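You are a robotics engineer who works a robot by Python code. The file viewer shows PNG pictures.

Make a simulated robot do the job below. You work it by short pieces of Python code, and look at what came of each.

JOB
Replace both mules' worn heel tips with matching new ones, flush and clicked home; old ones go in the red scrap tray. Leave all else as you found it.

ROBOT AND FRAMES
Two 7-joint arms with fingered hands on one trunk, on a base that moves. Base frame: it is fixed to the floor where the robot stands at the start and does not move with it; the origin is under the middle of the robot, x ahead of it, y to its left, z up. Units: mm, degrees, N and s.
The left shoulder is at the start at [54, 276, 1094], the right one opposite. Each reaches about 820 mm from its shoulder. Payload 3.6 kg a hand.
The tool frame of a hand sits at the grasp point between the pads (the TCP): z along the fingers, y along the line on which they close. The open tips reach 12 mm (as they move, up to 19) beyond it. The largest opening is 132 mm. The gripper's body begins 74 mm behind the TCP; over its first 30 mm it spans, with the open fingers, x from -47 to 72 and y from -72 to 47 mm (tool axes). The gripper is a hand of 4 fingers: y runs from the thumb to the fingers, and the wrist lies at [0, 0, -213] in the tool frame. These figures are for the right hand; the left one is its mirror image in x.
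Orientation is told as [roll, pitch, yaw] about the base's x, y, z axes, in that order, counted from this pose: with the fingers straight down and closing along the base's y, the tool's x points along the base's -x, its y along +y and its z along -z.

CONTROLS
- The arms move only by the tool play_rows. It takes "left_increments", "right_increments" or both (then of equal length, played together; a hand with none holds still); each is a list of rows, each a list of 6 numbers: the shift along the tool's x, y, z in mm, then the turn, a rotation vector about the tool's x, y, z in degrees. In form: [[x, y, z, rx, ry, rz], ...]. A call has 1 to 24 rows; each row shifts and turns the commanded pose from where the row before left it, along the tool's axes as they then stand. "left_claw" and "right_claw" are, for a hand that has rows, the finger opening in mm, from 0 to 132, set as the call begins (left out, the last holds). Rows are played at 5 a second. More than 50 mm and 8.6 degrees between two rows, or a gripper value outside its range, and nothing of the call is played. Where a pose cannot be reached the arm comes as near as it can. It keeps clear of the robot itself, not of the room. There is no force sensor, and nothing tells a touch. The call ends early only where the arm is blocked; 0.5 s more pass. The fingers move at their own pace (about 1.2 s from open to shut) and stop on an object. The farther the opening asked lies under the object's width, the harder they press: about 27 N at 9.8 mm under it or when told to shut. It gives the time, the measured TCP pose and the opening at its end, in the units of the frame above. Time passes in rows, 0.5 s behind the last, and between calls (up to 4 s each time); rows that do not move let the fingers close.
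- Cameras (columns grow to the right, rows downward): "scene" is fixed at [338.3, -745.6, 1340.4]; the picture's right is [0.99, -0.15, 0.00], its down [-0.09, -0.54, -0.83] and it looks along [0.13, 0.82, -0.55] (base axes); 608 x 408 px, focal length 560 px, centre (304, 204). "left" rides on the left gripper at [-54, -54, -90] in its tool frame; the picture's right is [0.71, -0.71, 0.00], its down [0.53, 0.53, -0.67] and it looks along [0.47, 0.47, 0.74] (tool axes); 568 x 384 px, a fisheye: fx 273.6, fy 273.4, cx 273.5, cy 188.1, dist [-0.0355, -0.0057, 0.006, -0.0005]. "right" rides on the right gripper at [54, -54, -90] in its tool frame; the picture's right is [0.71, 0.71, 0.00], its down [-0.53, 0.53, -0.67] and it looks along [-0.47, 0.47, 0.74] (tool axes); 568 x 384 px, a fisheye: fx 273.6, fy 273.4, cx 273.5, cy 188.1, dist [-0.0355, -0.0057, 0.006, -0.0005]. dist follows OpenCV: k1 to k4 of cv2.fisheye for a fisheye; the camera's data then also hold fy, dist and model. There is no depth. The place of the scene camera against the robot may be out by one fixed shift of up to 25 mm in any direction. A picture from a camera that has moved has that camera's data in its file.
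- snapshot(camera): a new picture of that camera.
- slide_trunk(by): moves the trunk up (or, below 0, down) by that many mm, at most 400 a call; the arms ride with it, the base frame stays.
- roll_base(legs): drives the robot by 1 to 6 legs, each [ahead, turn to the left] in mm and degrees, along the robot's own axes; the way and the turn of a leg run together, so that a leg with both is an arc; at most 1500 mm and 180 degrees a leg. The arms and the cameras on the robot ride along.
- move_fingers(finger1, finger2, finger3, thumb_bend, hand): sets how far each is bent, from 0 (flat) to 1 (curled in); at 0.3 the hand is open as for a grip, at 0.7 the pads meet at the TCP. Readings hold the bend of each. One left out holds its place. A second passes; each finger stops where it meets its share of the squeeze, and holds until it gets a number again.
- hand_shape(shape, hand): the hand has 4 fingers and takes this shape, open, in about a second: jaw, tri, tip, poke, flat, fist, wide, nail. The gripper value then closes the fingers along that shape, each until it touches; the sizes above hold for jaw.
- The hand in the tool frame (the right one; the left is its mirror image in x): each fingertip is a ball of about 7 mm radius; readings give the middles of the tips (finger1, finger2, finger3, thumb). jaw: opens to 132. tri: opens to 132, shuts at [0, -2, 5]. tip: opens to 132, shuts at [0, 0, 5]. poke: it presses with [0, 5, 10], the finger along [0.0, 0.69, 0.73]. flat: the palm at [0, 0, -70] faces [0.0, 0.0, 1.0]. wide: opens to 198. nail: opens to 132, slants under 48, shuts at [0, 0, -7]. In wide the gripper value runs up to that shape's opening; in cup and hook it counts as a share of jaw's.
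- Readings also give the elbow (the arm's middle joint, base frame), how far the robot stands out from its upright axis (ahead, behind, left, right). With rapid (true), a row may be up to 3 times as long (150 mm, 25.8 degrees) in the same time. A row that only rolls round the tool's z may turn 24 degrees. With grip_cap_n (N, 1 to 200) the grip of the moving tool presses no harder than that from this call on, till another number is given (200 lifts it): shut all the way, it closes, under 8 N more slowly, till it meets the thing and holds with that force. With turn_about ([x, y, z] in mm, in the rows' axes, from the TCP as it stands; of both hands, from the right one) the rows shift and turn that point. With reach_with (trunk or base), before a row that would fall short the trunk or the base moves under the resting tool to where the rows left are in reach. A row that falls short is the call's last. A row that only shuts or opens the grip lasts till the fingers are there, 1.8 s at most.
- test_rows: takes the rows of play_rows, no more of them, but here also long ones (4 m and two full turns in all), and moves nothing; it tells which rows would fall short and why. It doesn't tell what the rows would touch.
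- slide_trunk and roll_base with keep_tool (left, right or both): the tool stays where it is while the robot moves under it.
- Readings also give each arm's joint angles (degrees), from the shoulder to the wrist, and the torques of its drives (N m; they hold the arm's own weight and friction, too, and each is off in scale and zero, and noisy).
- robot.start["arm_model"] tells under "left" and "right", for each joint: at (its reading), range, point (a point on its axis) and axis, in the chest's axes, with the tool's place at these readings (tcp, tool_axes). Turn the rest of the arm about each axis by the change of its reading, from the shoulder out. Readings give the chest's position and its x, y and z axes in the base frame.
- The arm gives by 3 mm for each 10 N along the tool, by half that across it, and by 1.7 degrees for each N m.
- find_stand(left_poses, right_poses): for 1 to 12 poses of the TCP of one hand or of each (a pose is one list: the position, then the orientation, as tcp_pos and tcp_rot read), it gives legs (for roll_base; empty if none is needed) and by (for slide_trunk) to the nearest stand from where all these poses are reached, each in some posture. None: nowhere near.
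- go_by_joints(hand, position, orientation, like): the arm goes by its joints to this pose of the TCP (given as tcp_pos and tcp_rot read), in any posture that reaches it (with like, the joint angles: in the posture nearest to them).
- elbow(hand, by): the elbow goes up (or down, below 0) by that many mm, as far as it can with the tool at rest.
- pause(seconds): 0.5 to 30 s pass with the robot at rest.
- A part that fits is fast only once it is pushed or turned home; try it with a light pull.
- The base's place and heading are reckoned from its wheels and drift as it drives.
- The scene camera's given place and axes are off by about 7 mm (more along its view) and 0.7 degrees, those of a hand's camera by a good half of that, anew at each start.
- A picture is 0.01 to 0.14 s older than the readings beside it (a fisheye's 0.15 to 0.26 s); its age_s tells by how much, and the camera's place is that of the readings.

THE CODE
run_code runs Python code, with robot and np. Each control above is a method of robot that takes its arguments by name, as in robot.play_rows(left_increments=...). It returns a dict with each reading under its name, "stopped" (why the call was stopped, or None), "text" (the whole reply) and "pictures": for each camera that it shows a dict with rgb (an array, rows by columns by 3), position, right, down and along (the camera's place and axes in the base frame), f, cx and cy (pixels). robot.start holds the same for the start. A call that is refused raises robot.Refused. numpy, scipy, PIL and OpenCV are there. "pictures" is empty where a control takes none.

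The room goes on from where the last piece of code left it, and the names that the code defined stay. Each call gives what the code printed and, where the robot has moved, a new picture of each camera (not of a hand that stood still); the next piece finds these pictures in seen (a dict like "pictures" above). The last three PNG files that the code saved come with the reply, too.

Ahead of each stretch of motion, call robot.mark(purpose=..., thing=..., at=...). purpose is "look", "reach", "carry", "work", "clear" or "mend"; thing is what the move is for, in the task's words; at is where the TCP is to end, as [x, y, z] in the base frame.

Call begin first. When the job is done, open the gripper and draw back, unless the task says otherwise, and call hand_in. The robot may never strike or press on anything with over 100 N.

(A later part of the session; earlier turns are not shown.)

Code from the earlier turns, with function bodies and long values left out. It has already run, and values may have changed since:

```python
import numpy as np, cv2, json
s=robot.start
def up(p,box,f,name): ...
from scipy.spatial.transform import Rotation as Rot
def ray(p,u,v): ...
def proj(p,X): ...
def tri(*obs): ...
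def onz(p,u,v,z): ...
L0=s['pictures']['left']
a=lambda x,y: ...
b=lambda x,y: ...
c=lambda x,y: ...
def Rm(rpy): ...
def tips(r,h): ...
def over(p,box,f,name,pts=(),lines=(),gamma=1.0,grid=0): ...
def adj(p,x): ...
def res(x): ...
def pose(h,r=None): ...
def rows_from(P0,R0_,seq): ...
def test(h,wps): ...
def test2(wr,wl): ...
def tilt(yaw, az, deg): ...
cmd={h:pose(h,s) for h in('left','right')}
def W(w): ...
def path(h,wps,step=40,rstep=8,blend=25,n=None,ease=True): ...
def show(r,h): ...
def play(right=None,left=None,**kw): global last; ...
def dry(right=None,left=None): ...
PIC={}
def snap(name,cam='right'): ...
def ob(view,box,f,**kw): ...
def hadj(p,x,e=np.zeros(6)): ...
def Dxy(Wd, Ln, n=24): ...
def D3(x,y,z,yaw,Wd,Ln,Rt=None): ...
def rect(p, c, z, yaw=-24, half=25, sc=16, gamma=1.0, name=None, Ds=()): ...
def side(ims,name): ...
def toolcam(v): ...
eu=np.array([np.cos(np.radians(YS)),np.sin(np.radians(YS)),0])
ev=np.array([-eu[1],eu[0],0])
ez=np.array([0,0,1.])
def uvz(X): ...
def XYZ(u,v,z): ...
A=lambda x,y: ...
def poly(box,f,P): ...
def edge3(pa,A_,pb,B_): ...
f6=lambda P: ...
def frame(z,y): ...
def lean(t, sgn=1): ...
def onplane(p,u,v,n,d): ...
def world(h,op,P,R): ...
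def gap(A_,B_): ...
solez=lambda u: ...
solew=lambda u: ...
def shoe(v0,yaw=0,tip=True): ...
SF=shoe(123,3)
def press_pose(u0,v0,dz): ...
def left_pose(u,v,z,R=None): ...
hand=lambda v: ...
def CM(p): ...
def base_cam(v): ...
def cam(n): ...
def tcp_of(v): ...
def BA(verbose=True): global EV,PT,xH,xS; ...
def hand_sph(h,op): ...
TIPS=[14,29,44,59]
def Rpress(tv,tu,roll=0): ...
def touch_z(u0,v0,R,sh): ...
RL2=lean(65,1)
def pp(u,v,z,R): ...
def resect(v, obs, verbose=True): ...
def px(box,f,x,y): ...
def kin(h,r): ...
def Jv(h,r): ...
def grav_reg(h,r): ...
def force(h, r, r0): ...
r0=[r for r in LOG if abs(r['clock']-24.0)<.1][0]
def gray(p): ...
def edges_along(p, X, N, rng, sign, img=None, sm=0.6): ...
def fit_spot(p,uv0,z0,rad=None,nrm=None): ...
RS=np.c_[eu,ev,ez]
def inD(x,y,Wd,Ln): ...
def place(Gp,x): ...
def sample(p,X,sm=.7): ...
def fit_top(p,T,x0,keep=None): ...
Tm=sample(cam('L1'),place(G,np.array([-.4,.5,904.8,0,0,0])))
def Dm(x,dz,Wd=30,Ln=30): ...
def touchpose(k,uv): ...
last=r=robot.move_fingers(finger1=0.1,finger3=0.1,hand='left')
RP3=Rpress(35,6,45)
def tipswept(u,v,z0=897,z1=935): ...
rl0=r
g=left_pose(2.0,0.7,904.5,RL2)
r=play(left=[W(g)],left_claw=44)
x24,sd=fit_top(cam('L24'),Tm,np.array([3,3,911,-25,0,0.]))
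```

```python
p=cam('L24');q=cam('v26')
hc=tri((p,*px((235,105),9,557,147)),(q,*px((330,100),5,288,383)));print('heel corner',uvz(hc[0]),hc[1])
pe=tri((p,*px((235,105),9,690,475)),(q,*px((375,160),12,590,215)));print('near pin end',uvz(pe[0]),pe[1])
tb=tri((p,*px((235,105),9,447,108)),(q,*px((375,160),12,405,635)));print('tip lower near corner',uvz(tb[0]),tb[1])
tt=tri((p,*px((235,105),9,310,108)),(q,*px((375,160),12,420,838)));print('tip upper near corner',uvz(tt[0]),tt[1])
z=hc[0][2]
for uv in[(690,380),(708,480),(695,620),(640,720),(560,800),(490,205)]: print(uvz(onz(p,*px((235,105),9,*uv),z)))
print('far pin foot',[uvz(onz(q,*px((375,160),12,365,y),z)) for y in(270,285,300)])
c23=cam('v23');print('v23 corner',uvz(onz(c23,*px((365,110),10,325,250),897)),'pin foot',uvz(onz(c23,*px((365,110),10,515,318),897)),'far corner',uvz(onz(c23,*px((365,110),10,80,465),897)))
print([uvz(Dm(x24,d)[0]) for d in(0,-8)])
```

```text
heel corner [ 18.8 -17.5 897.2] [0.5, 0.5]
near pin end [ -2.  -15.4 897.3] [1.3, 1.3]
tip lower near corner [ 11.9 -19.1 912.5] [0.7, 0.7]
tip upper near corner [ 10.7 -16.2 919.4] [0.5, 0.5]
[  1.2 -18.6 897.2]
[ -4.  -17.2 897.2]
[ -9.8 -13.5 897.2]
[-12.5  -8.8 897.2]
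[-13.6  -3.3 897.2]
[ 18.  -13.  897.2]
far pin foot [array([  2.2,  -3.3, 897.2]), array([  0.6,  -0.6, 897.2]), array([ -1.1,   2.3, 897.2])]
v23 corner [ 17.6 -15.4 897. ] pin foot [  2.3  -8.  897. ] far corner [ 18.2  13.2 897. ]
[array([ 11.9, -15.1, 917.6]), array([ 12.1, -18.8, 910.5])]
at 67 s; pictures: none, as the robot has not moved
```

```python
Rt=RS@Rot.from_rotvec(np.radians(x24[3:])).as_matrix()
ctip=XYZ(-1.6,-1.0,911.2)-4*Rt[:,2];print(uvz(ctip),RS.T@Rt)
def Rleft(l): 
    R=frame(-(ez*np.cos(np.radians(l))+ev*np.sin(np.radians(l))),Rt[:,0])
    y=Rt[:,0];z=R[:,2]-y*(R[:,2]@y);return frame(z,y)
SN2=shoe(-3,0,tip=False);SN2[:,:3]+=2.5*eu
for l in(15,22,30):
    R=Rleft(l);Lw=world('left',[176,46,176,46],ctip-5*R[:,2],R)
    print(l,'far',gap(Lw,SF),'near',gap(Lw,SN2))
    for u0,tu in((95,10),(105,10),(105,20),(115,15)):
        Rr=Rpress(35,tu,45);z=touch_z(u0,-2,Rr,SN2);Rw=world('right',6,*W(pp(u0,-2,z,Rr)))
        print('   ',u0,tu,round(z,1),gap(Lw,Rw))
R=Rleft(22);RP4=Rpress(35,15,45)
ls=path('left',[left_pose(-14,2,935,lean(58)),[*(ctip+np.array([0,0,50])-12*eu+10*ev),R],[*(ctip-5*R[:,2]+14*Rt[:,2]),R]],step=25,blend=15)
rs=path('right',[pp(74,-1,905,RP3),pp(103,-2,922,RP4),pp(103,-2,908,RP4)],n=8,blend=8)
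print(len(ls),dry(left=ls+[(ctip-5*R[:,2],R)],right=rs))
for i,ql in enumerate(ls):
    Rw=world('right',6,*rs[min(i,len(rs)-1)]);Lw=world('left',[176,46,176,46],*ql);print(gap(Lw,Rw),gap(Lw,SN2),gap(Lw,SF),gap(Lw,np.array([[*ctip,18]])))
```

```text
[ -1.5  -2.8 907.6] [[ 0.98694737  0.15824193 -0.02990608]
 [-0.12767264  0.8820136   0.45359862]
 [ 0.09815589 -0.44385978  0.89070417]]
15 far (10.6, 44) near (10.6, 29)
    95 10 907.7 (7.0, 19)
    105 10 910.2 (17.0, 19)
    105 20 911.1 (25.1, 19)
    115 15 912.3 (30.9, 19)
22 far (11.5, 44) near (10.6, 29)
    95 10 907.7 (8.7, 19)
    105 10 910.2 (18.2, 19)
    105 20 911.1 (25.9, 19)
    115 15 912.3 (31.7, 19)
30 far (13.7, 44) near (10.6, 29)
    95 10 907.7 (11.7, 19)
    105 10 910.2 (20.4, 19)
    105 20 911.1 (27.4, 19)
    115 15 912.3 (33.4, 19)
17 True
(31.0, 14) (14.7, 59) (64.9, 21) (2.1, 59)
(34.9, 14) (31.0, 59) (75.4, 27) (11.8, 59)
(27.2, 14) (34.9, 59) (76.9, 22) (15.4, 59)
(26.8, 14) (35.8, 59) (76.7, 22) (16.6, 59)
(33.7, 14) (36.8, 59) (77.4, 22) (17.7, 59)
(42.8, 14) (38.0, 59) (77.7, 44) (19.0, 59)
(48.0, 14) (39.3, 59) (70.9, 44) (20.4, 59)
(51.4, 14) (40.7, 59) (61.7, 44) (21.8, 59)
(55.0, 14) (42.4, 59) (52.2, 44) (23.4, 59)
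(59.2, 29) (44.1, 59) (42.7, 44) (25.1, 59)
(56.4, 29) (46.0, 59) (32.7, 44) (26.1, 29)
(53.7, 27) (48.2, 59) (23.9, 44) (26.4, 29)
(50.2, 23) (50.3, 59) (18.1, 44) (26.6, 29)
(45.7, 22) (51.5, 29) (17.1, 44) (26.7, 29)
(38.9, 21) (48.3, 29) (17.1, 44) (23.7, 29)
(26.4, 19) (31.0, 29) (7.1, 44) (11.9, 29)
(21.2, 19) (21.2, 29) (7.1, 44) (8.1, 29)
at 71 s; pictures: scene
```

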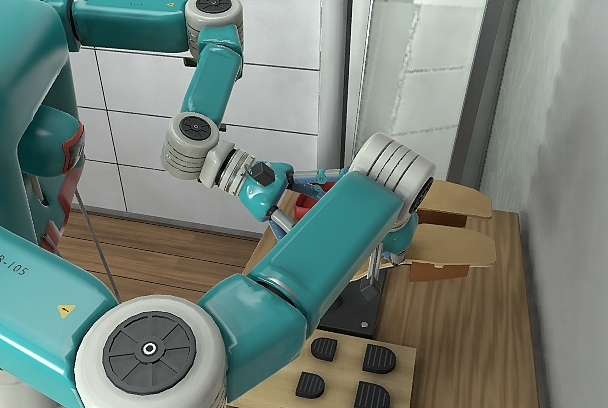

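```python
pl=snap('L25','left');print(fit_top(cam('L25'),Tm,x24)[0].round(1))
RL3=Rleft(27)
ls=path('left',[left_pose(-12,1,935,lean(60)),[*(ctip+np.array([0,0,44])-8*eu+2*ev),RL3],[*(ctip-5*RL3[:,2]+15*ez),RL3]],step=25,blend=15)
rs=path('right',[pp(70,-1,892,RP3),pp(76,-1,910,RP3),pp(101,-2,922,RP4),pp(101,-2,909,RP4)],n=9,blend=6,step=12)+[W(pp(101,-2,z,RP4)) for z in(905,902,900)]
print(len(ls),min(gap(world('left',[176,46,176,46],*q),SF) for q in ls),min(gap(world('left',[176,46,176,46],*q),world('right',6,*rs[min(i,len(rs)-1)])) for i,q in enumerate(ls)))
assert dry(left=ls,right=rs)
robot.mark(purpose='mend',thing="near mule's worn heel tip",at=list(map(float,ls[-1][0])))
r=play(left=ls,right=rs,left_claw=46)
rl0=r;print(force('right',r,r0))
pl=snap('L26','left');pr=snap('v27')
x26,sd=fit_top(cam('L26'),Tm,x24+[-1,-1,1.5,0,0,0]);print(x26.round(1),sd)
over(cam('L26'),(190,70,360,240),6,'a.png',tips(last,'left'),lines=[Dm(x26,0),Dm(x26,-8)],gamma=.6)
over(cam('v27'),(330,80,500,260),5,'b.png',tips(last,'left'),lines=[Dm(x26,0),Dm(x26,-8)],gamma=.7)
```

```text
[ -1.5  -0.  909.7 -26.8  -4.  -10.2]
16 (15.2, 44) (18.3, 19)
t 76.6 stopped None
right pos [582.9, -173.4, 913.6] rot [33.6, -16.6, 19.9] open 6.0 cmd [ 584.6 -175.2  904. ]
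  tips [[10.2, -0.4, 7.0], [0.1, 10.4, 5.7], [-10.8, -0.2, 5.6], [0.3, -8.1, 3.5]] bend [0.68, 0.68, 0.68, 0.68]
  q [71.6, 48.3, -49.8, 71.2, -73.6, 77.3, 97.7] tq [7.04, 5.93, 1.66, -0.89, -1.72, -0.1, -0.04] elbow [323.2, -434.9, 1039.0]
left pos [490.4, -129.2, 929.6] rot [6.1, -26.6, -124.3] open 45.2 cmd [ 491.6 -129.1  927.1]
  tips [[-89.9, 0.3, -3.7], [0.0, 29.3, 5.9], [94.1, -0.2, -7.6], [-0.1, -30.3, 5.0]] bend [0.11, 0.56, 0.07, 0.56]
  q [101.7, 11.0, -78.0, 50.8, -59.8, 72.2, -156.6] tq [13.23, 4.99, 4.44, -0.98, 0.4, -0.25, 0.03] elbow [353.7, 196.5, 1118.6]
[ 4.5  1.  -9.9]
[ -1.7  -0.1 911.2 -24.6  -3.4  -9.5] 0.024928714860246073
at 77 s; pictures: scene, right, left, a.png, b.png
```

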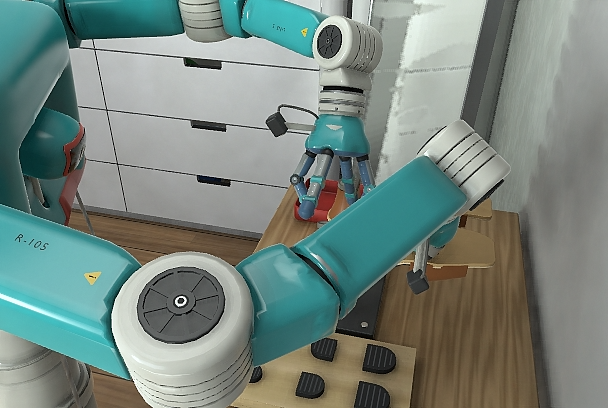

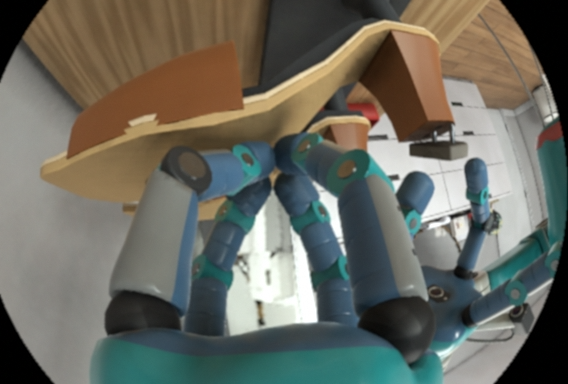

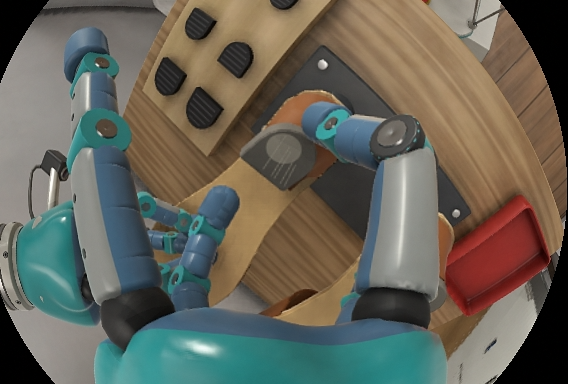

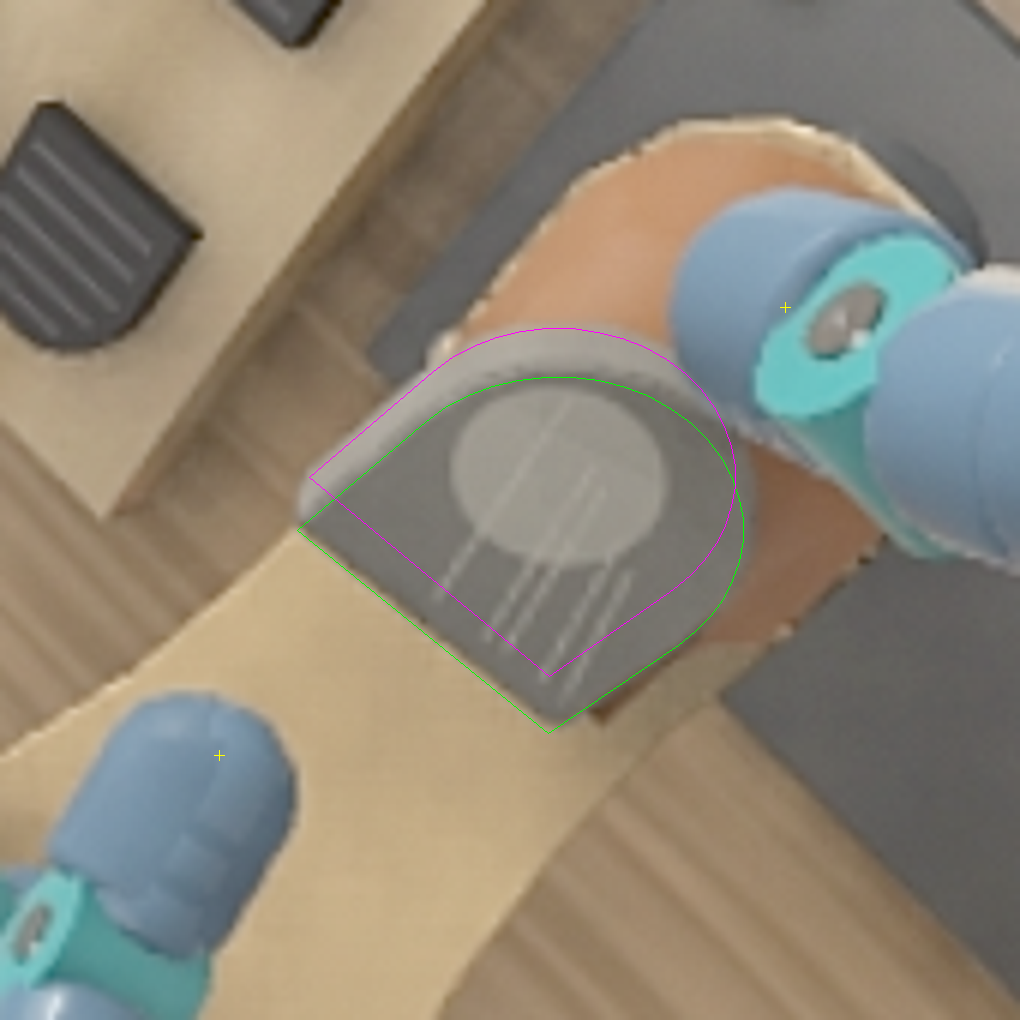

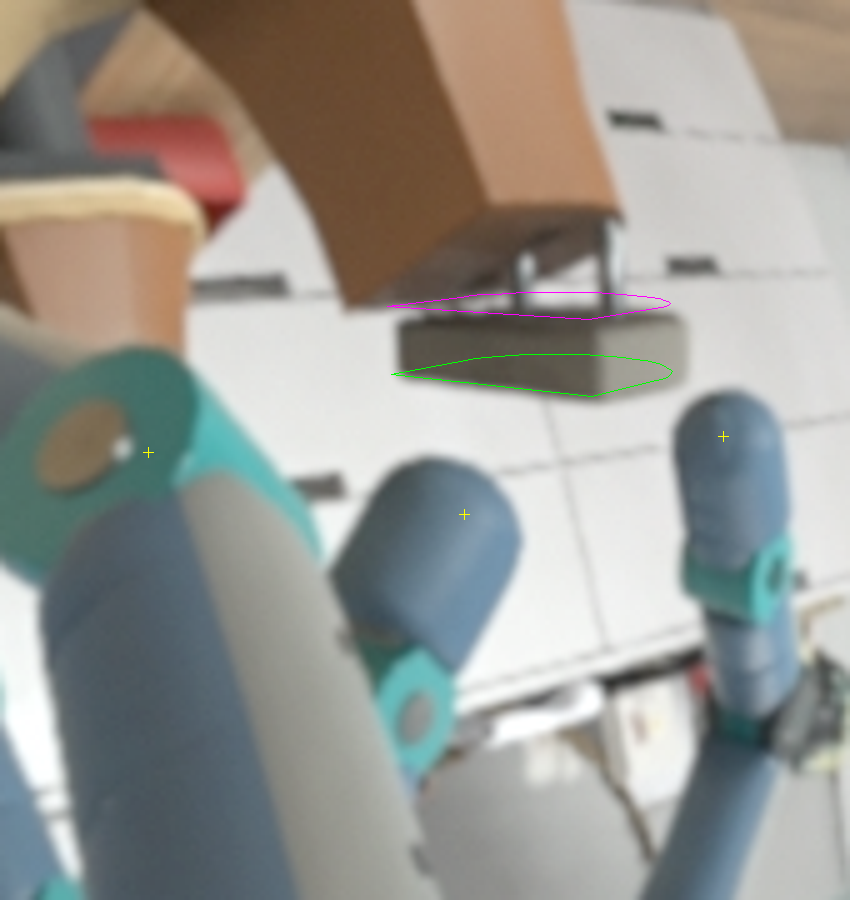

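```python
Rt=RS@Rot.from_rotvec(np.radians([-25.5,-3.5,-9.5])).as_matrix()
ctip=XYZ(-2.4,-0.8,912)-4*Rt[:,2];cg=ctip+2.5*Rt[:,1]
bias=np.array([-1.0,0,2.3])
g=[*(cg-4.5*RL3[:,2]-bias),RL3]
robot.mark(purpose='mend',thing="near mule's worn heel tip",at=list(map(float,g[:3])))
r=play(left=path('left',[g],n=3)+[W(g)]);rl0=r
ft=tips(last,'left');print(uvz(cg),uvz((ft[1]+ft[3])/2),uvz(ft[1]),uvz(ft[3]))
pl=snap('L27','left');pr=snap('v28')
x27,sd=fit_top(cam('L27'),Tm,x26);print(x27.round(1),sd)
over(cam('L27'),(190,70,360,240),5,'a.png',tips(last,'left'),lines=[Dm(x27,0),Dm(x27,-8)],gamma=.6)
over(cam('v28'),(370,90,500,220),7,'b.png',tips(last,'left'),gamma=.7)
```

```text
t 78.1 stopped None
left pos [492.6, -128.5, 911.9] rot [6.1, -26.5, -124.3] open 45.2 cmd [ 493.2 -126.9  909. ]
  tips [[-89.9, 0.3, -3.7], [0.0, 29.3, 5.9], [94.1, -0.2, -7.6], [-0.1, -30.3, 5.0]] bend [0.11, 0.56, 0.07, 0.56]
  q [100.0, 10.6, -78.7, 50.9, -60.7, 70.9, -157.3] tq [13.01, 4.16, 4.53, -0.97, 0.35, -0.24, -0.05] elbow [355.0, 197.4, 1111.5]
[ -1.9  -0.3 907.3] [ -1.3  -2.  907. ] [ 28.1  -6.1 909.4] [-30.8   2.1 904.6]
[ -1.3  -0.7 910.  -24.3  -4.5 -11.6] 0.0238609640936891
at 78 s; pictures: scene, left, a.png, b.png
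```

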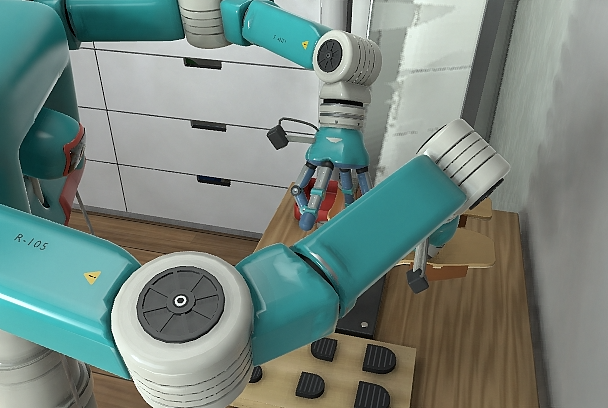

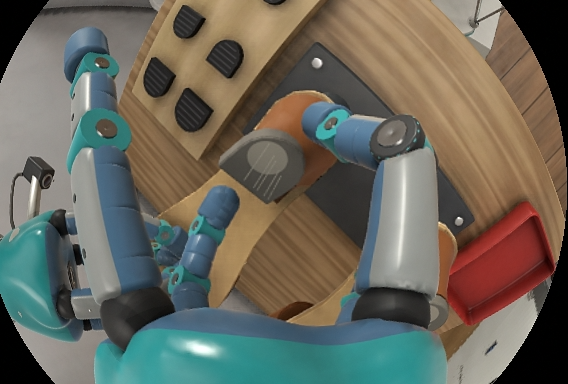

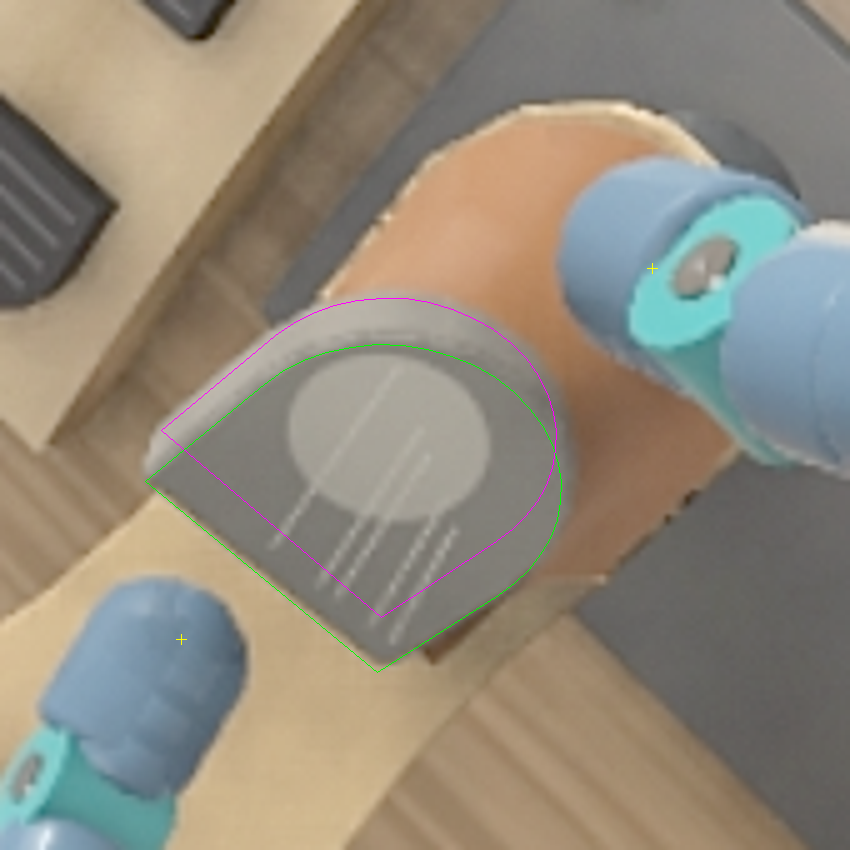

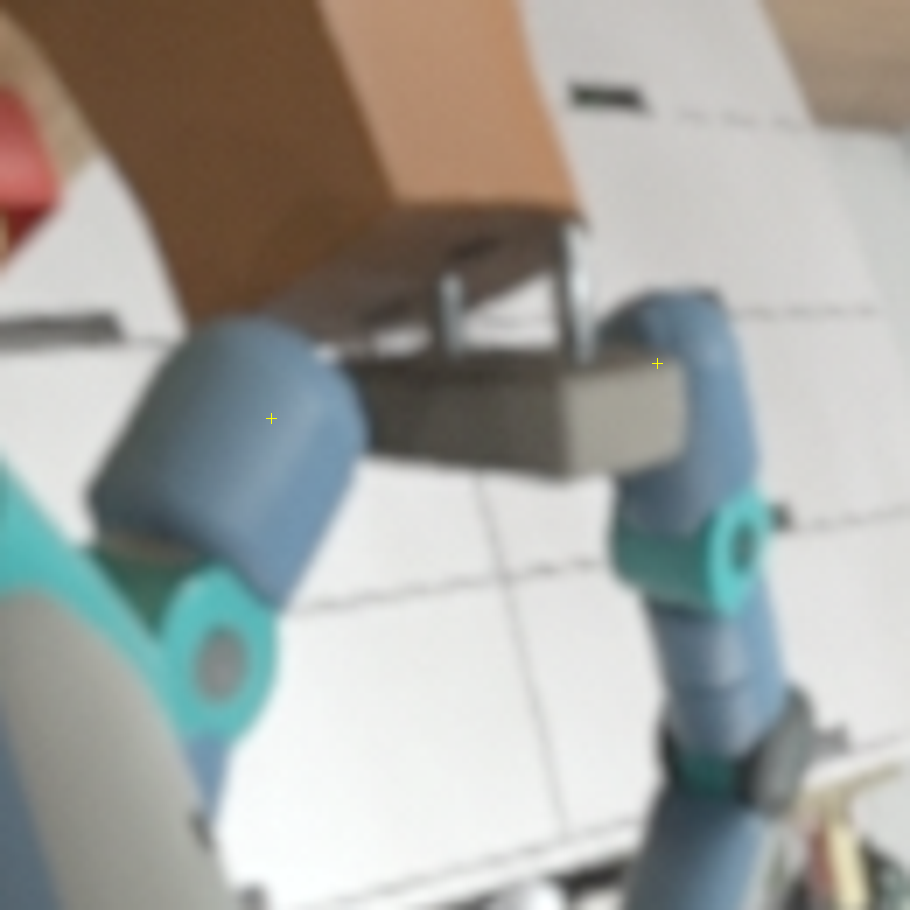

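```python
r=play(left=[cmd['left']],left_claw=0,grip_cap_n=8)
pl=snap('L28','left');pr=snap('v29')
over(cam('L28'),(190,70,360,240),5,'a.png',gamma=.6)
over(cam('v29'),(370,90,500,220),7,'b.png',gamma=.7)
p=cam('L27')
over(p,(430,180,568,340),5,'c.png')
```

```text
t 79.8 stopped None
left pos [492.1, -128.6, 911.8] rot [6.1, -26.5, -124.3] open 27.6 cmd [ 493.2 -126.9  909. ]
  tips [[-89.5, 0.1, -3.3], [-0.1, 18.3, 4.3], [88.6, 0.1, -2.5], [0.1, -22.0, 4.8]] bend [0.13, 0.63, 0.14, 0.61]
  q [100.0, 10.6, -78.7, 51.0, -60.7, 70.8, -157.2] tq [13.44, 4.98, 4.78, -1.35, 0.22, -0.46, -0.03] elbow [355.0, 197.4, 1111.5]
at 80 s; pictures: scene, left, a.png, b.png, c.png
```

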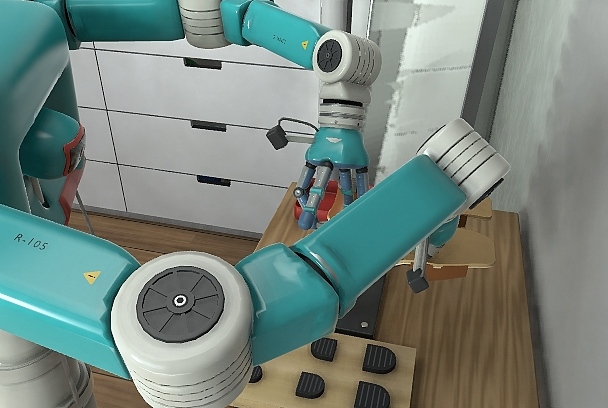

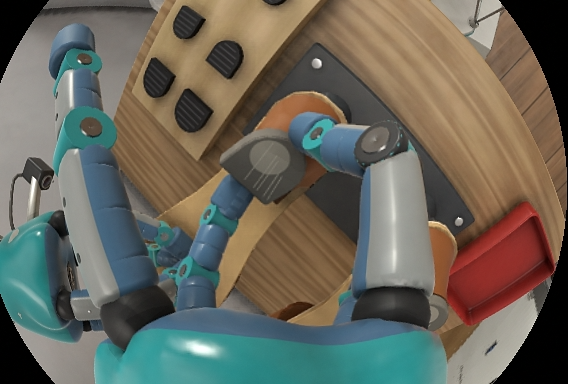

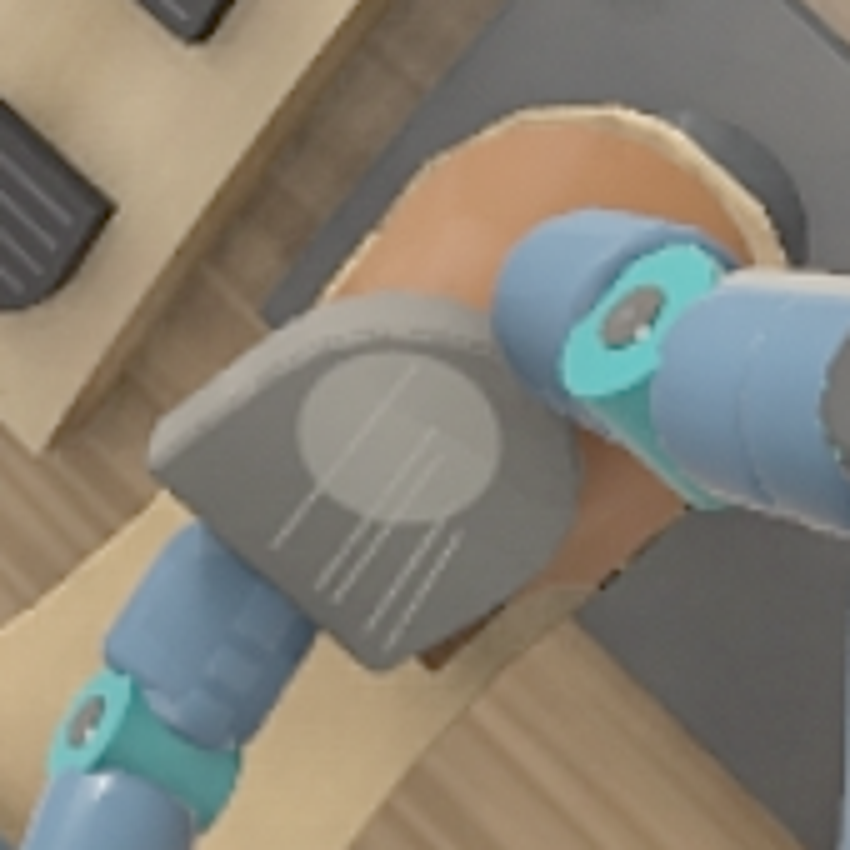

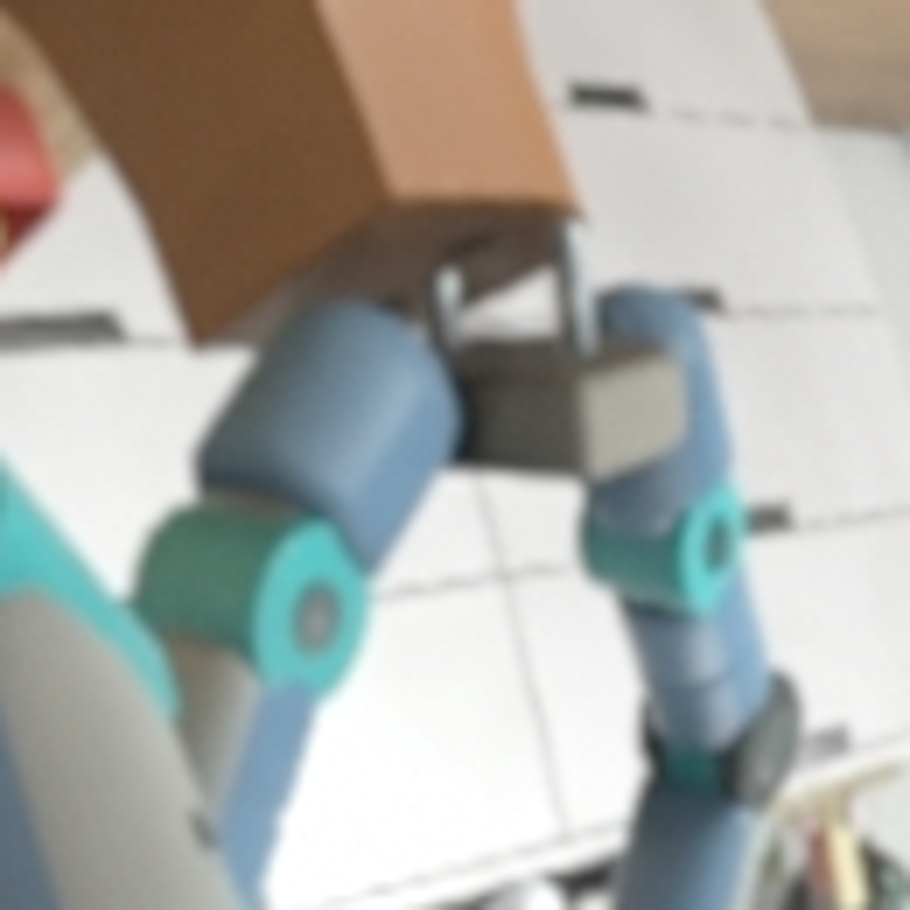

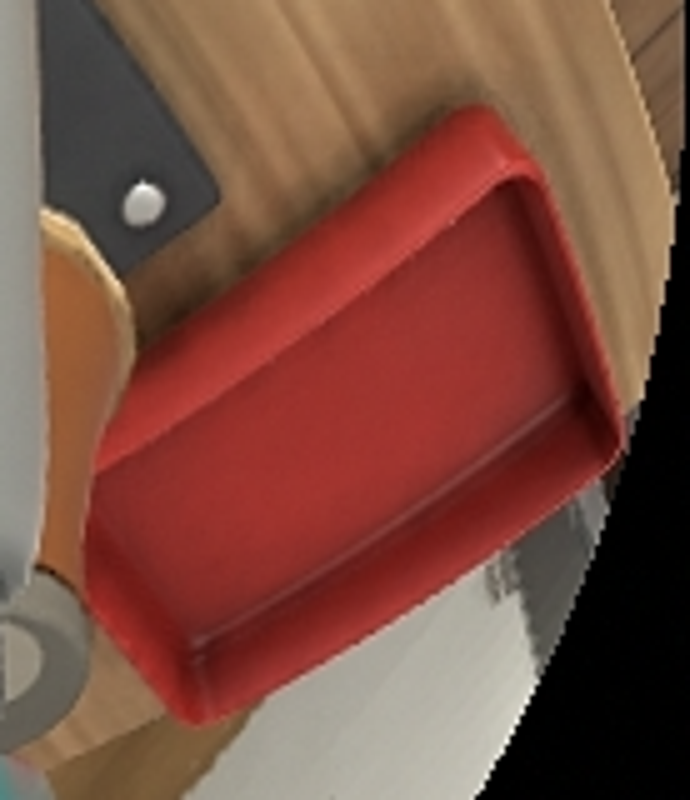

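```python
PIC['L0']=dict(L0);PIC['L0']['r']=s
p=cam('L27');l0=cam('L0');Sx=cam('S');B_=(430,180)
for nm,o in(('rim near-back',[(p,*px(B_,5,530,175)),(l0,*px((60,0),5,672,262))]),('rim far-front',[(p,*px(B_,5,195,720)),(l0,*px((60,0),5,106,50)),(Sx,*px((280,160),8,785,218))]),('rim far-back',[(p,*px(B_,5,621,445)),(Sx,*px((280,160),8,237,147))]),('floor far-front',[(p,*px(B_,5,195,648)),(l0,*px((60,0),5,178,38))]),('floor far-back',[(p,*px(B_,5,585,397)),(Sx,*px((280,160),8,250,238))]),('foot near-back',[(p,*px(B_,5,482,105)),(l0,*px((60,0),5,710,222))])):
    X,e=tri(*o);print(nm,X,uvz(X),e)
```

```text
rim near-back [480.9 106.6 785.1] [-107.3  210.5  785.1] [0.4, 0.4]
rim far-front [643.9 145.1 787.5] [ 26.  311.9 787.5] [2.9, 1.2, 2.2]
rim far-back [516.3 178.1 800.8] [-104.   290.2  800.8] [1.6, 1.6]
floor far-front [639.  143.7 762.2] [ 22.1 308.7 762.2] [1.6, 1.6]
floor far-back [523.5 195.8 764.7] [-104.6  309.3  764.7] [1.0, 1.0]
foot near-back [480.1 101.3 762.4] [-105.9  205.3  762.4] [0.8, 0.8]
at 80 s; pictures: none, as the robot has not moved
```

```python
def Ru(l,yaw=0): return Rot.from_euler('z',yaw,degrees=True).as_matrix()@frame(-(ez*np.cos(np.radians(l))+ev*np.sin(np.radians(l))),eu)
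ls1=path('left',[pp(-2,3,930,Rleft(23)),pp(-14,14,952,Ru(10,-3))],step=16,blend=10,ease=False)
keep=dict(cmd);cmd['left']=ls1[-1]
ls2=path('left',[pp(-55,150,945,Ru(0,10)),pp(-58,258,880,Ru(0,6)),pp(-58,260,800,Ru(0,0))],step=42,blend=40,ease=False)+[W(pp(-58,260,z,Ru(0,0))) for z in(787,780)]
cmd.update(keep);ls=ls1+ls2
Rw=world('right',6,*pose('right'))
print(len(ls),[(gap(world('left',[o,26,o,26],*q),SF)[0],gap(world('left',[o,26,o,26],*q),Rw)[0]) for q in ls for o in(140,)])
assert dry(left=ls)
robot.mark(purpose='carry',thing="near mule's worn heel tip",at=list(map(float,ls[-1][0])))
r=play(left=ls)
pl=snap('L29','left');pr=snap('v30')
```

```text
15 [(26.7, 18.5), (26.3, 21.1), (25.1, 28.2), (35.5, 36.8), (34.0, 66.6), (43.4, 92.6), (37.2, 110.9), (43.7, 134.8), (28.4, 162.2), (33.6, 188.0), (45.7, 209.9), (45.5, 225.2), (55.0, 238.4), (58.6, 242.3), (60.5, 242.8)]
t 83.2 stopped None
left pos [544.3, 129.7, 787.2] rot [0.0, -0.3, -113.9] open 0.0 cmd [546.1 131.8 785. ]
  tips [[-75.5, 0.1, 3.7], [0.2, 2.6, 5.6], [76.5, -0.5, 4.2], [-0.9, -5.1, 5.8]] bend [0.28, 0.71, 0.27, 0.7]
  q [93.5, 33.5, -99.2, 71.7, -76.6, 67.3, -150.5] tq [13.37, 3.52, 4.58, -1.46, 0.09, -0.11, -0.03] elbow [361.4, 329.3, 1104.8]
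at 84 s; pictures: scene, left
```

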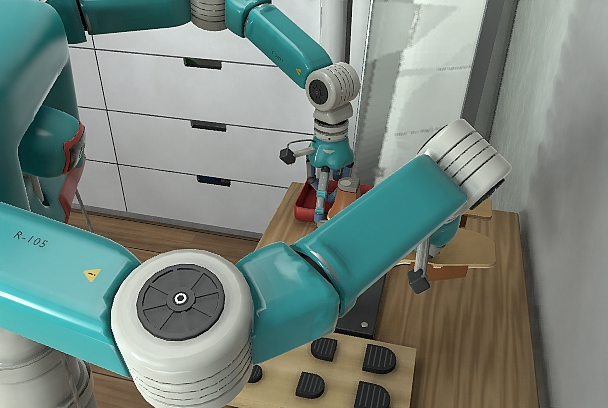

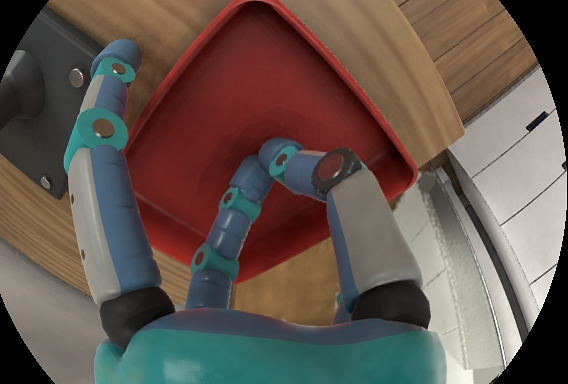

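```python
ps=snap('S30','scene');pr=snap('v30')
over(pr,(0,0,568,384),2,'a.png',gamma=.8)
over(ps,(230,160,420,340),5,'b.png',gamma=.8)
over(pl,(0,0,568,384),2,'c.png',gamma=.8)
```

```text
at 88 s; pictures: a.png, b.png, c.png
```

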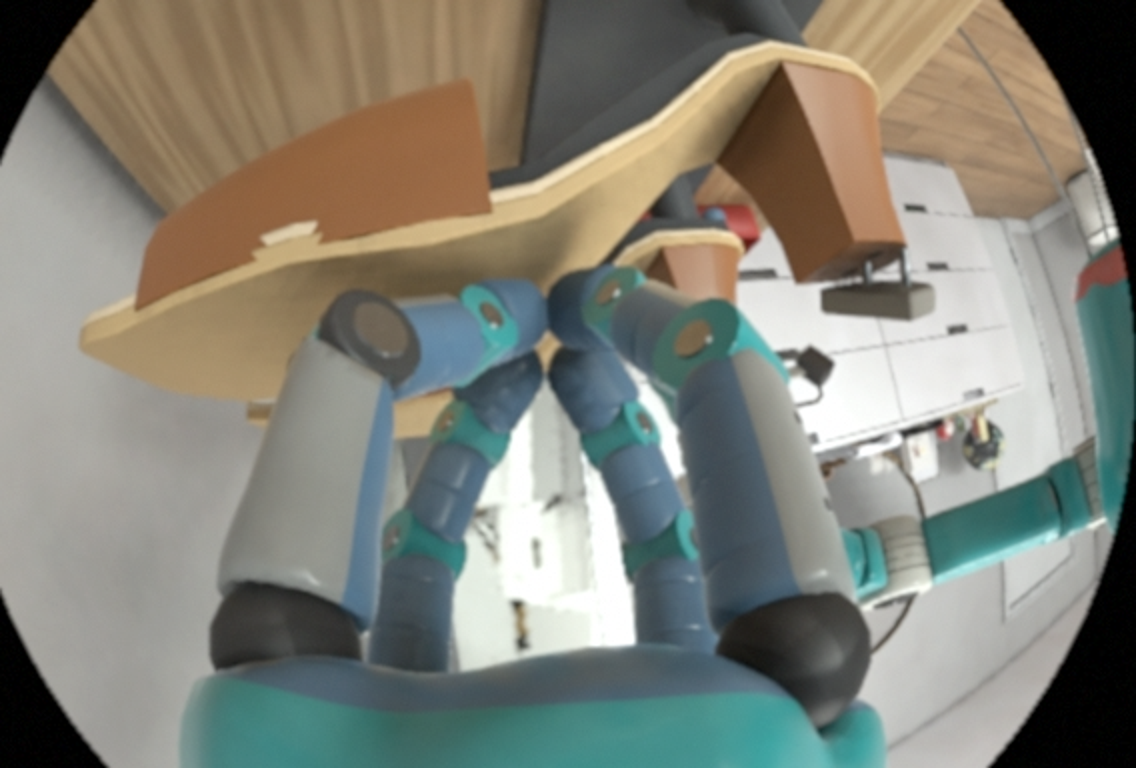

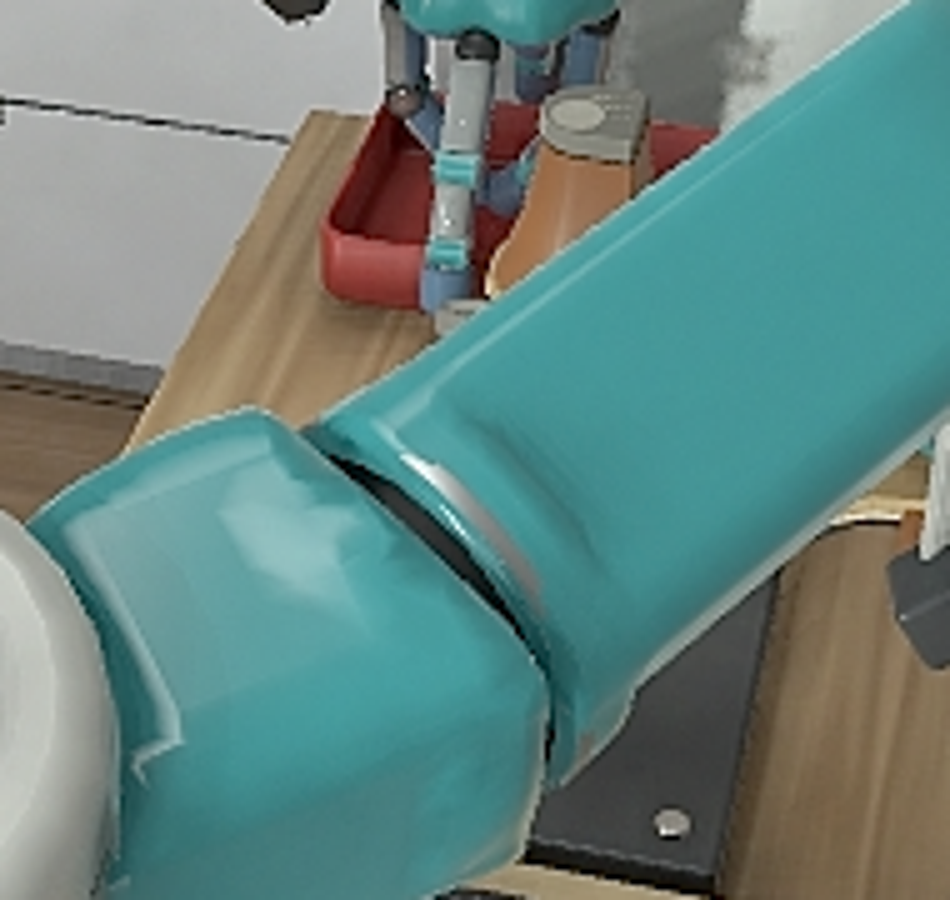

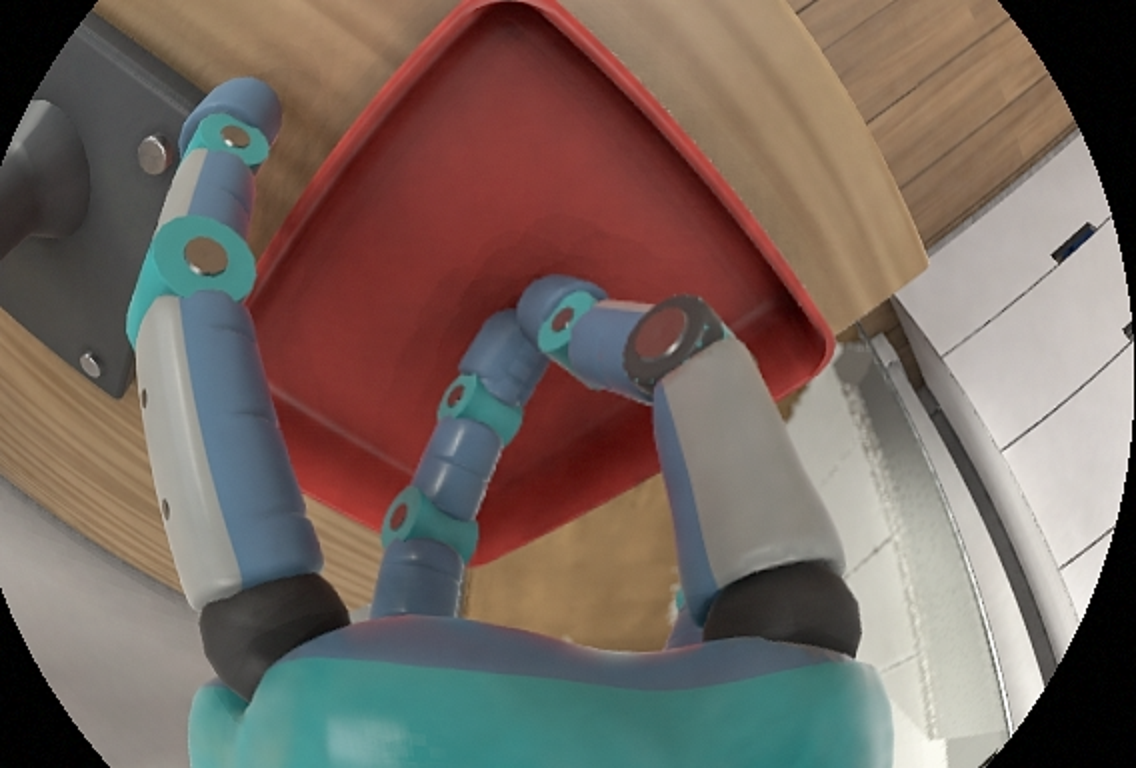

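```python
side([over(PIC[k],(390,105,480,180),7,None,gamma=.6) for k in('v27','v30')],'a.png')
over(PIC['v30'],(400,112,475,165),16,'b.png',gamma=.55)
show(last,['right']);print(force('right',last,r0))
```

```text
t 83.2 stopped None
right pos [583.4, -174.0, 912.8] rot [33.6, -16.9, 19.9] open 5.3 cmd [ 584.6 -175.2  904. ]
  tips [[10.2, -0.4, 7.0], [0.1, 10.4, 5.7], [-10.8, -0.2, 5.6], [0.2, -8.9, 5.0]] bend [0.68, 0.68, 0.68, 0.68]
  q [71.4, 48.1, -49.9, 70.9, -73.8, 77.0, 97.5] tq [6.11, 5.19, 0.88, -0.81, -1.54, 0.29, -0.08] elbow [319.5, -432.7, 1039.7]
[  2.7   0.7 -11.4]
at 88 s; pictures: a.png, b.png
```

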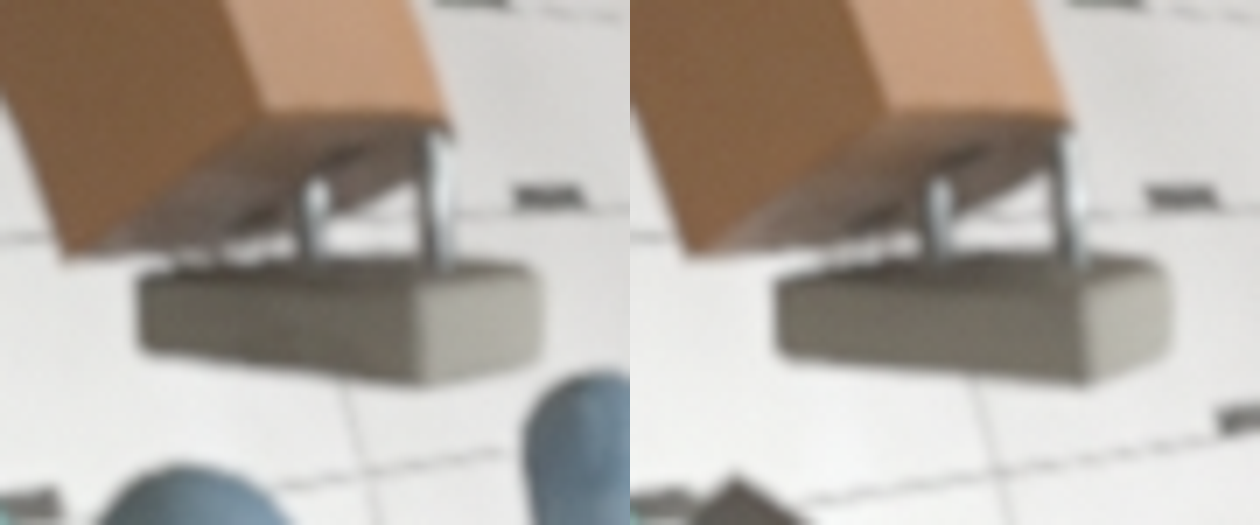

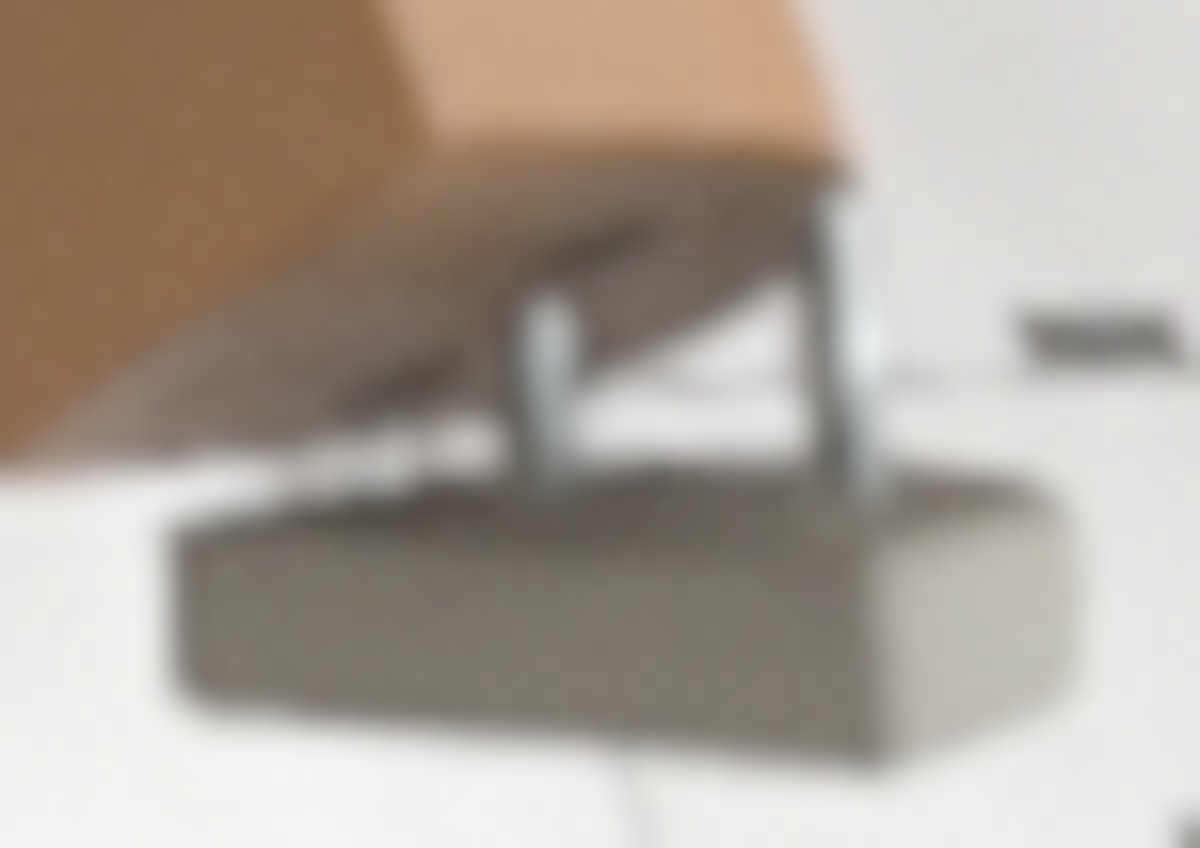

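```python
Rt=RS@Rot.from_rotvec(np.radians([-25,-3.5,-14])).as_matrix()
ctip=XYZ(-2.4,-0.8,912)-4*Rt[:,2]
q=Dxy(30,30,10);TP=[]
for dz in np.arange(-4,26,3.):
    for i in range(len(q)-1):
        for t in np.linspace(0,1,6 if i in(0,1,len(q)-2) else 1,endpoint=False):TP.append([*(ctip+Rt@np.r_[q[i]*(1-t)+q[i+1]*t,dz]),0])
TP=np.array(TP);out=[]
Lset={}
for l in(27,40):
    R=Rleft(l);Lset[l]=np.vstack([world('left',[o2,o,o2,o],ctip-4.5*R[:,2]+d*Rt[:,2],R) for o,o2,d in((46,176,0),(26,140,0),(26,140,20))])
    print(l,gap(Lset[l],SF),gap(Lset[l],SN2))
for u0 in(72,80,88):
  for tv in(35,45,55):
    for tu in(5,15,25):
      for roll in(0,22,45):
        Rr=Rpress(tv,tu,roll);z=touch_z(u0,-2,Rr,SN2);Rw=world('right',6,*W(pp(u0-3,-2,z-2,Rr)))
        R0w=world('right',6,*W(pp(u0,-2,z,Rr)));rest=gap(np.delete(R0w,[k-j for k in TIPS for j in range(3)],0),SN2)[0]
        g_=[gap(Lset[l],Rw)[0] for l in Lset]
        if rest>-1.5 and max(g_)>6:out.append((u0,tv,tu,roll,round(z,1),rest,g_,gap(TP,Rw)[0]))
for o in out:print(o)
```

```text
27 (15.2, 44) (6.2, 113)
40 (18.5, 44) (6.2, 113)
(72, 35, 15, 0, 892.0, 0.1, [6.0, 6.9], 24.5)
(72, 45, 15, 0, 891.4, -1.0, [8.7, 8.8], 24.8)
(80, 35, 5, 0, 896.4, 3.3, [6.2, 7.5], 23.9)
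(80, 35, 15, 0, 897.3, 1.3, [11.1, 12.9], 32.5)
(80, 35, 15, 22, 898.9, -0.1, [2.1, 6.1], 32.6)
(80, 35, 25, 0, 898.3, -0.5, [15.4, 17.3], 41.3)
(80, 45, 5, 0, 896.4, 1.7, [9.3, 10.0], 25.1)
(80, 45, 5, 22, 898.3, -0.4, [3.2, 6.2], 25.6)
(80, 45, 15, 0, 897.0, 0.6, [14.1, 14.9], 32.7)
(80, 45, 25, 0, 898.0, -1.0, [18.5, 19.2], 40.2)
(88, 35, 5, 0, 902.0, 4.7, [9.9, 12.9], 32.2)
(88, 35, 15, 0, 903.0, 4.2, [14.6, 17.5], 40.8)
(88, 35, 15, 22, 904.8, 3.4, [5.2, 10.4], 41.8)
(88, 35, 15, 45, 904.8, 1.6, [2.2, 6.2], 50.3)
(88, 35, 25, 0, 904.2, 3.0, [19.2, 21.6], 49.8)
(88, 35, 25, 22, 905.8, 1.5, [10.5, 15.0], 50.7)
(88, 35, 25, 45, 905.5, 0.2, [9.3, 12.0], 55.8)
(88, 45, 5, 0, 901.7, 1.2, [14.7, 16.0], 33.1)
(88, 45, 5, 22, 904.2, 3.1, [6.6, 10.5], 34.0)
(88, 45, 5, 45, 904.8, 1.0, [1.8, 7.5], 43.0)
(88, 45, 15, 0, 902.7, 0.4, [18.7, 20.8], 40.8)
(88, 45, 15, 22, 905.2, 2.1, [11.0, 14.7], 41.4)
(88, 45, 15, 45, 905.2, -0.8, [7.0, 11.7], 49.7)
(88, 45, 25, 22, 905.8, 0.7, [15.7, 18.8], 49.3)
(88, 55, 5, 22, 904.5, 1.3, [11.9, 14.5], 35.3)
(88, 55, 15, 22, 905.2, 0.2, [15.4, 18.2], 41.5)
at 88 s; pictures: none, as the robot has not moved
```

```python
RP5=Rpress(45,15,0);z5=touch_z(76,-2,RP5,SN2);RL3=Rleft(27);print(z5)
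rs=path('right',[pp(101,-2,918,RP4),pp(82,-2,914,RP5),pp(77,-2,z5+1,RP5)],n=10,blend=6,step=12)+[W(pp(u,-2,z5+d,RP5)) for u,d in((76,-5),(75,-10),(74,-15),(73,-20),(72.5,-24))]
ls=path('left',[pp(-58,258,880,Ru(0,0)),pp(-50,150,950,Ru(0,-4)),pp(-10,10,950,Rleft(20)),[*(ctip-5*RL3[:,2]+15*ez),RL3]],step=44,blend=30)
n=max(len(ls),len(rs));ls=[cmd['left']]*(n-len(ls))+ls
print(len(ls),min(gap(world('left',[176,46,176,46],*q),SF) for q in ls),min(gap(world('left',[176,46,176,46],*q),world('right',6,*rs[min(i,len(rs)-1)])) for i,q in enumerate(ls)),[gap(world('right',6,*q),SN2)[0] for q in rs[:10]])
assert dry(left=ls,right=rs)
robot.mark(purpose='mend',thing="near mule's worn heel tip",at=list(map(float,ls[-1][0])))
r=play(left=ls,right=rs,left_claw=46,grip_cap_n=200)
print(force('right',r,r0))
pl=snap('L30','left');pr=snap('v31')
x30,sd=fit_top(cam('L30'),Tm,x26+[2,0,0,0,0,-5]);print(x30.round(1),sd)
over(cam('L30'),(190,70,360,240),6,'a.png',tips(last,'left'),lines=[Dm(x30,0),Dm(x30,-8)],gamma=.6)
```

```text
894.21875
15 (10.9, 44) (19.8, 29) [-3.3, 6.7, 8.5, 9.0, 9.7, 10.5, 11.5, 11.0, 3.6, -0.4]
t 92.3 stopped None
right pos [553.2, -159.5, 891.8] rot [8.3, -45.4, 67.9] open 6.1 cmd [ 558.2 -164.2  873.7]
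  tips [[6.7, 1.0, 4.1], [0.1, 10.4, 5.7], [-10.8, -0.2, 5.6], [-0.2, -7.2, 5.2]] bend [0.71, 0.68, 0.68, 0.68]
  q [59.0, 51.6, -42.6, 86.1, -76.5, 66.0, 53.5] tq [0.76, 9.24, -2.46, -4.27, -4.51, 0.68, 0.15] elbow [289.4, -467.9, 994.5]
left pos [489.7, -129.6, 928.8] rot [7.2, -26.0, -130.2] open 46.7 cmd [ 491.  -128.6  927.8]
  tips [[-95.8, -0.1, -8.8], [-0.6, 29.2, 5.5], [94.8, 0.0, -7.7], [0.0, -29.8, 5.2]] bend [0.06, 0.56, 0.06, 0.56]
  q [102.2, 9.0, -77.8, 46.6, -58.9, 75.1, -164.0] tq [13.34, 4.8, 4.41, -1.03, 0.38, -0.17, 0.03] elbow [352.3, 185.3, 1121.1]
[ 12.6   0.6 -22.6]
[ -3.3   1.9 913.2 -33.9   2.8 -29.9] 0.08722411491750055
at 93 s; pictures: scene, right, left, a.png
```

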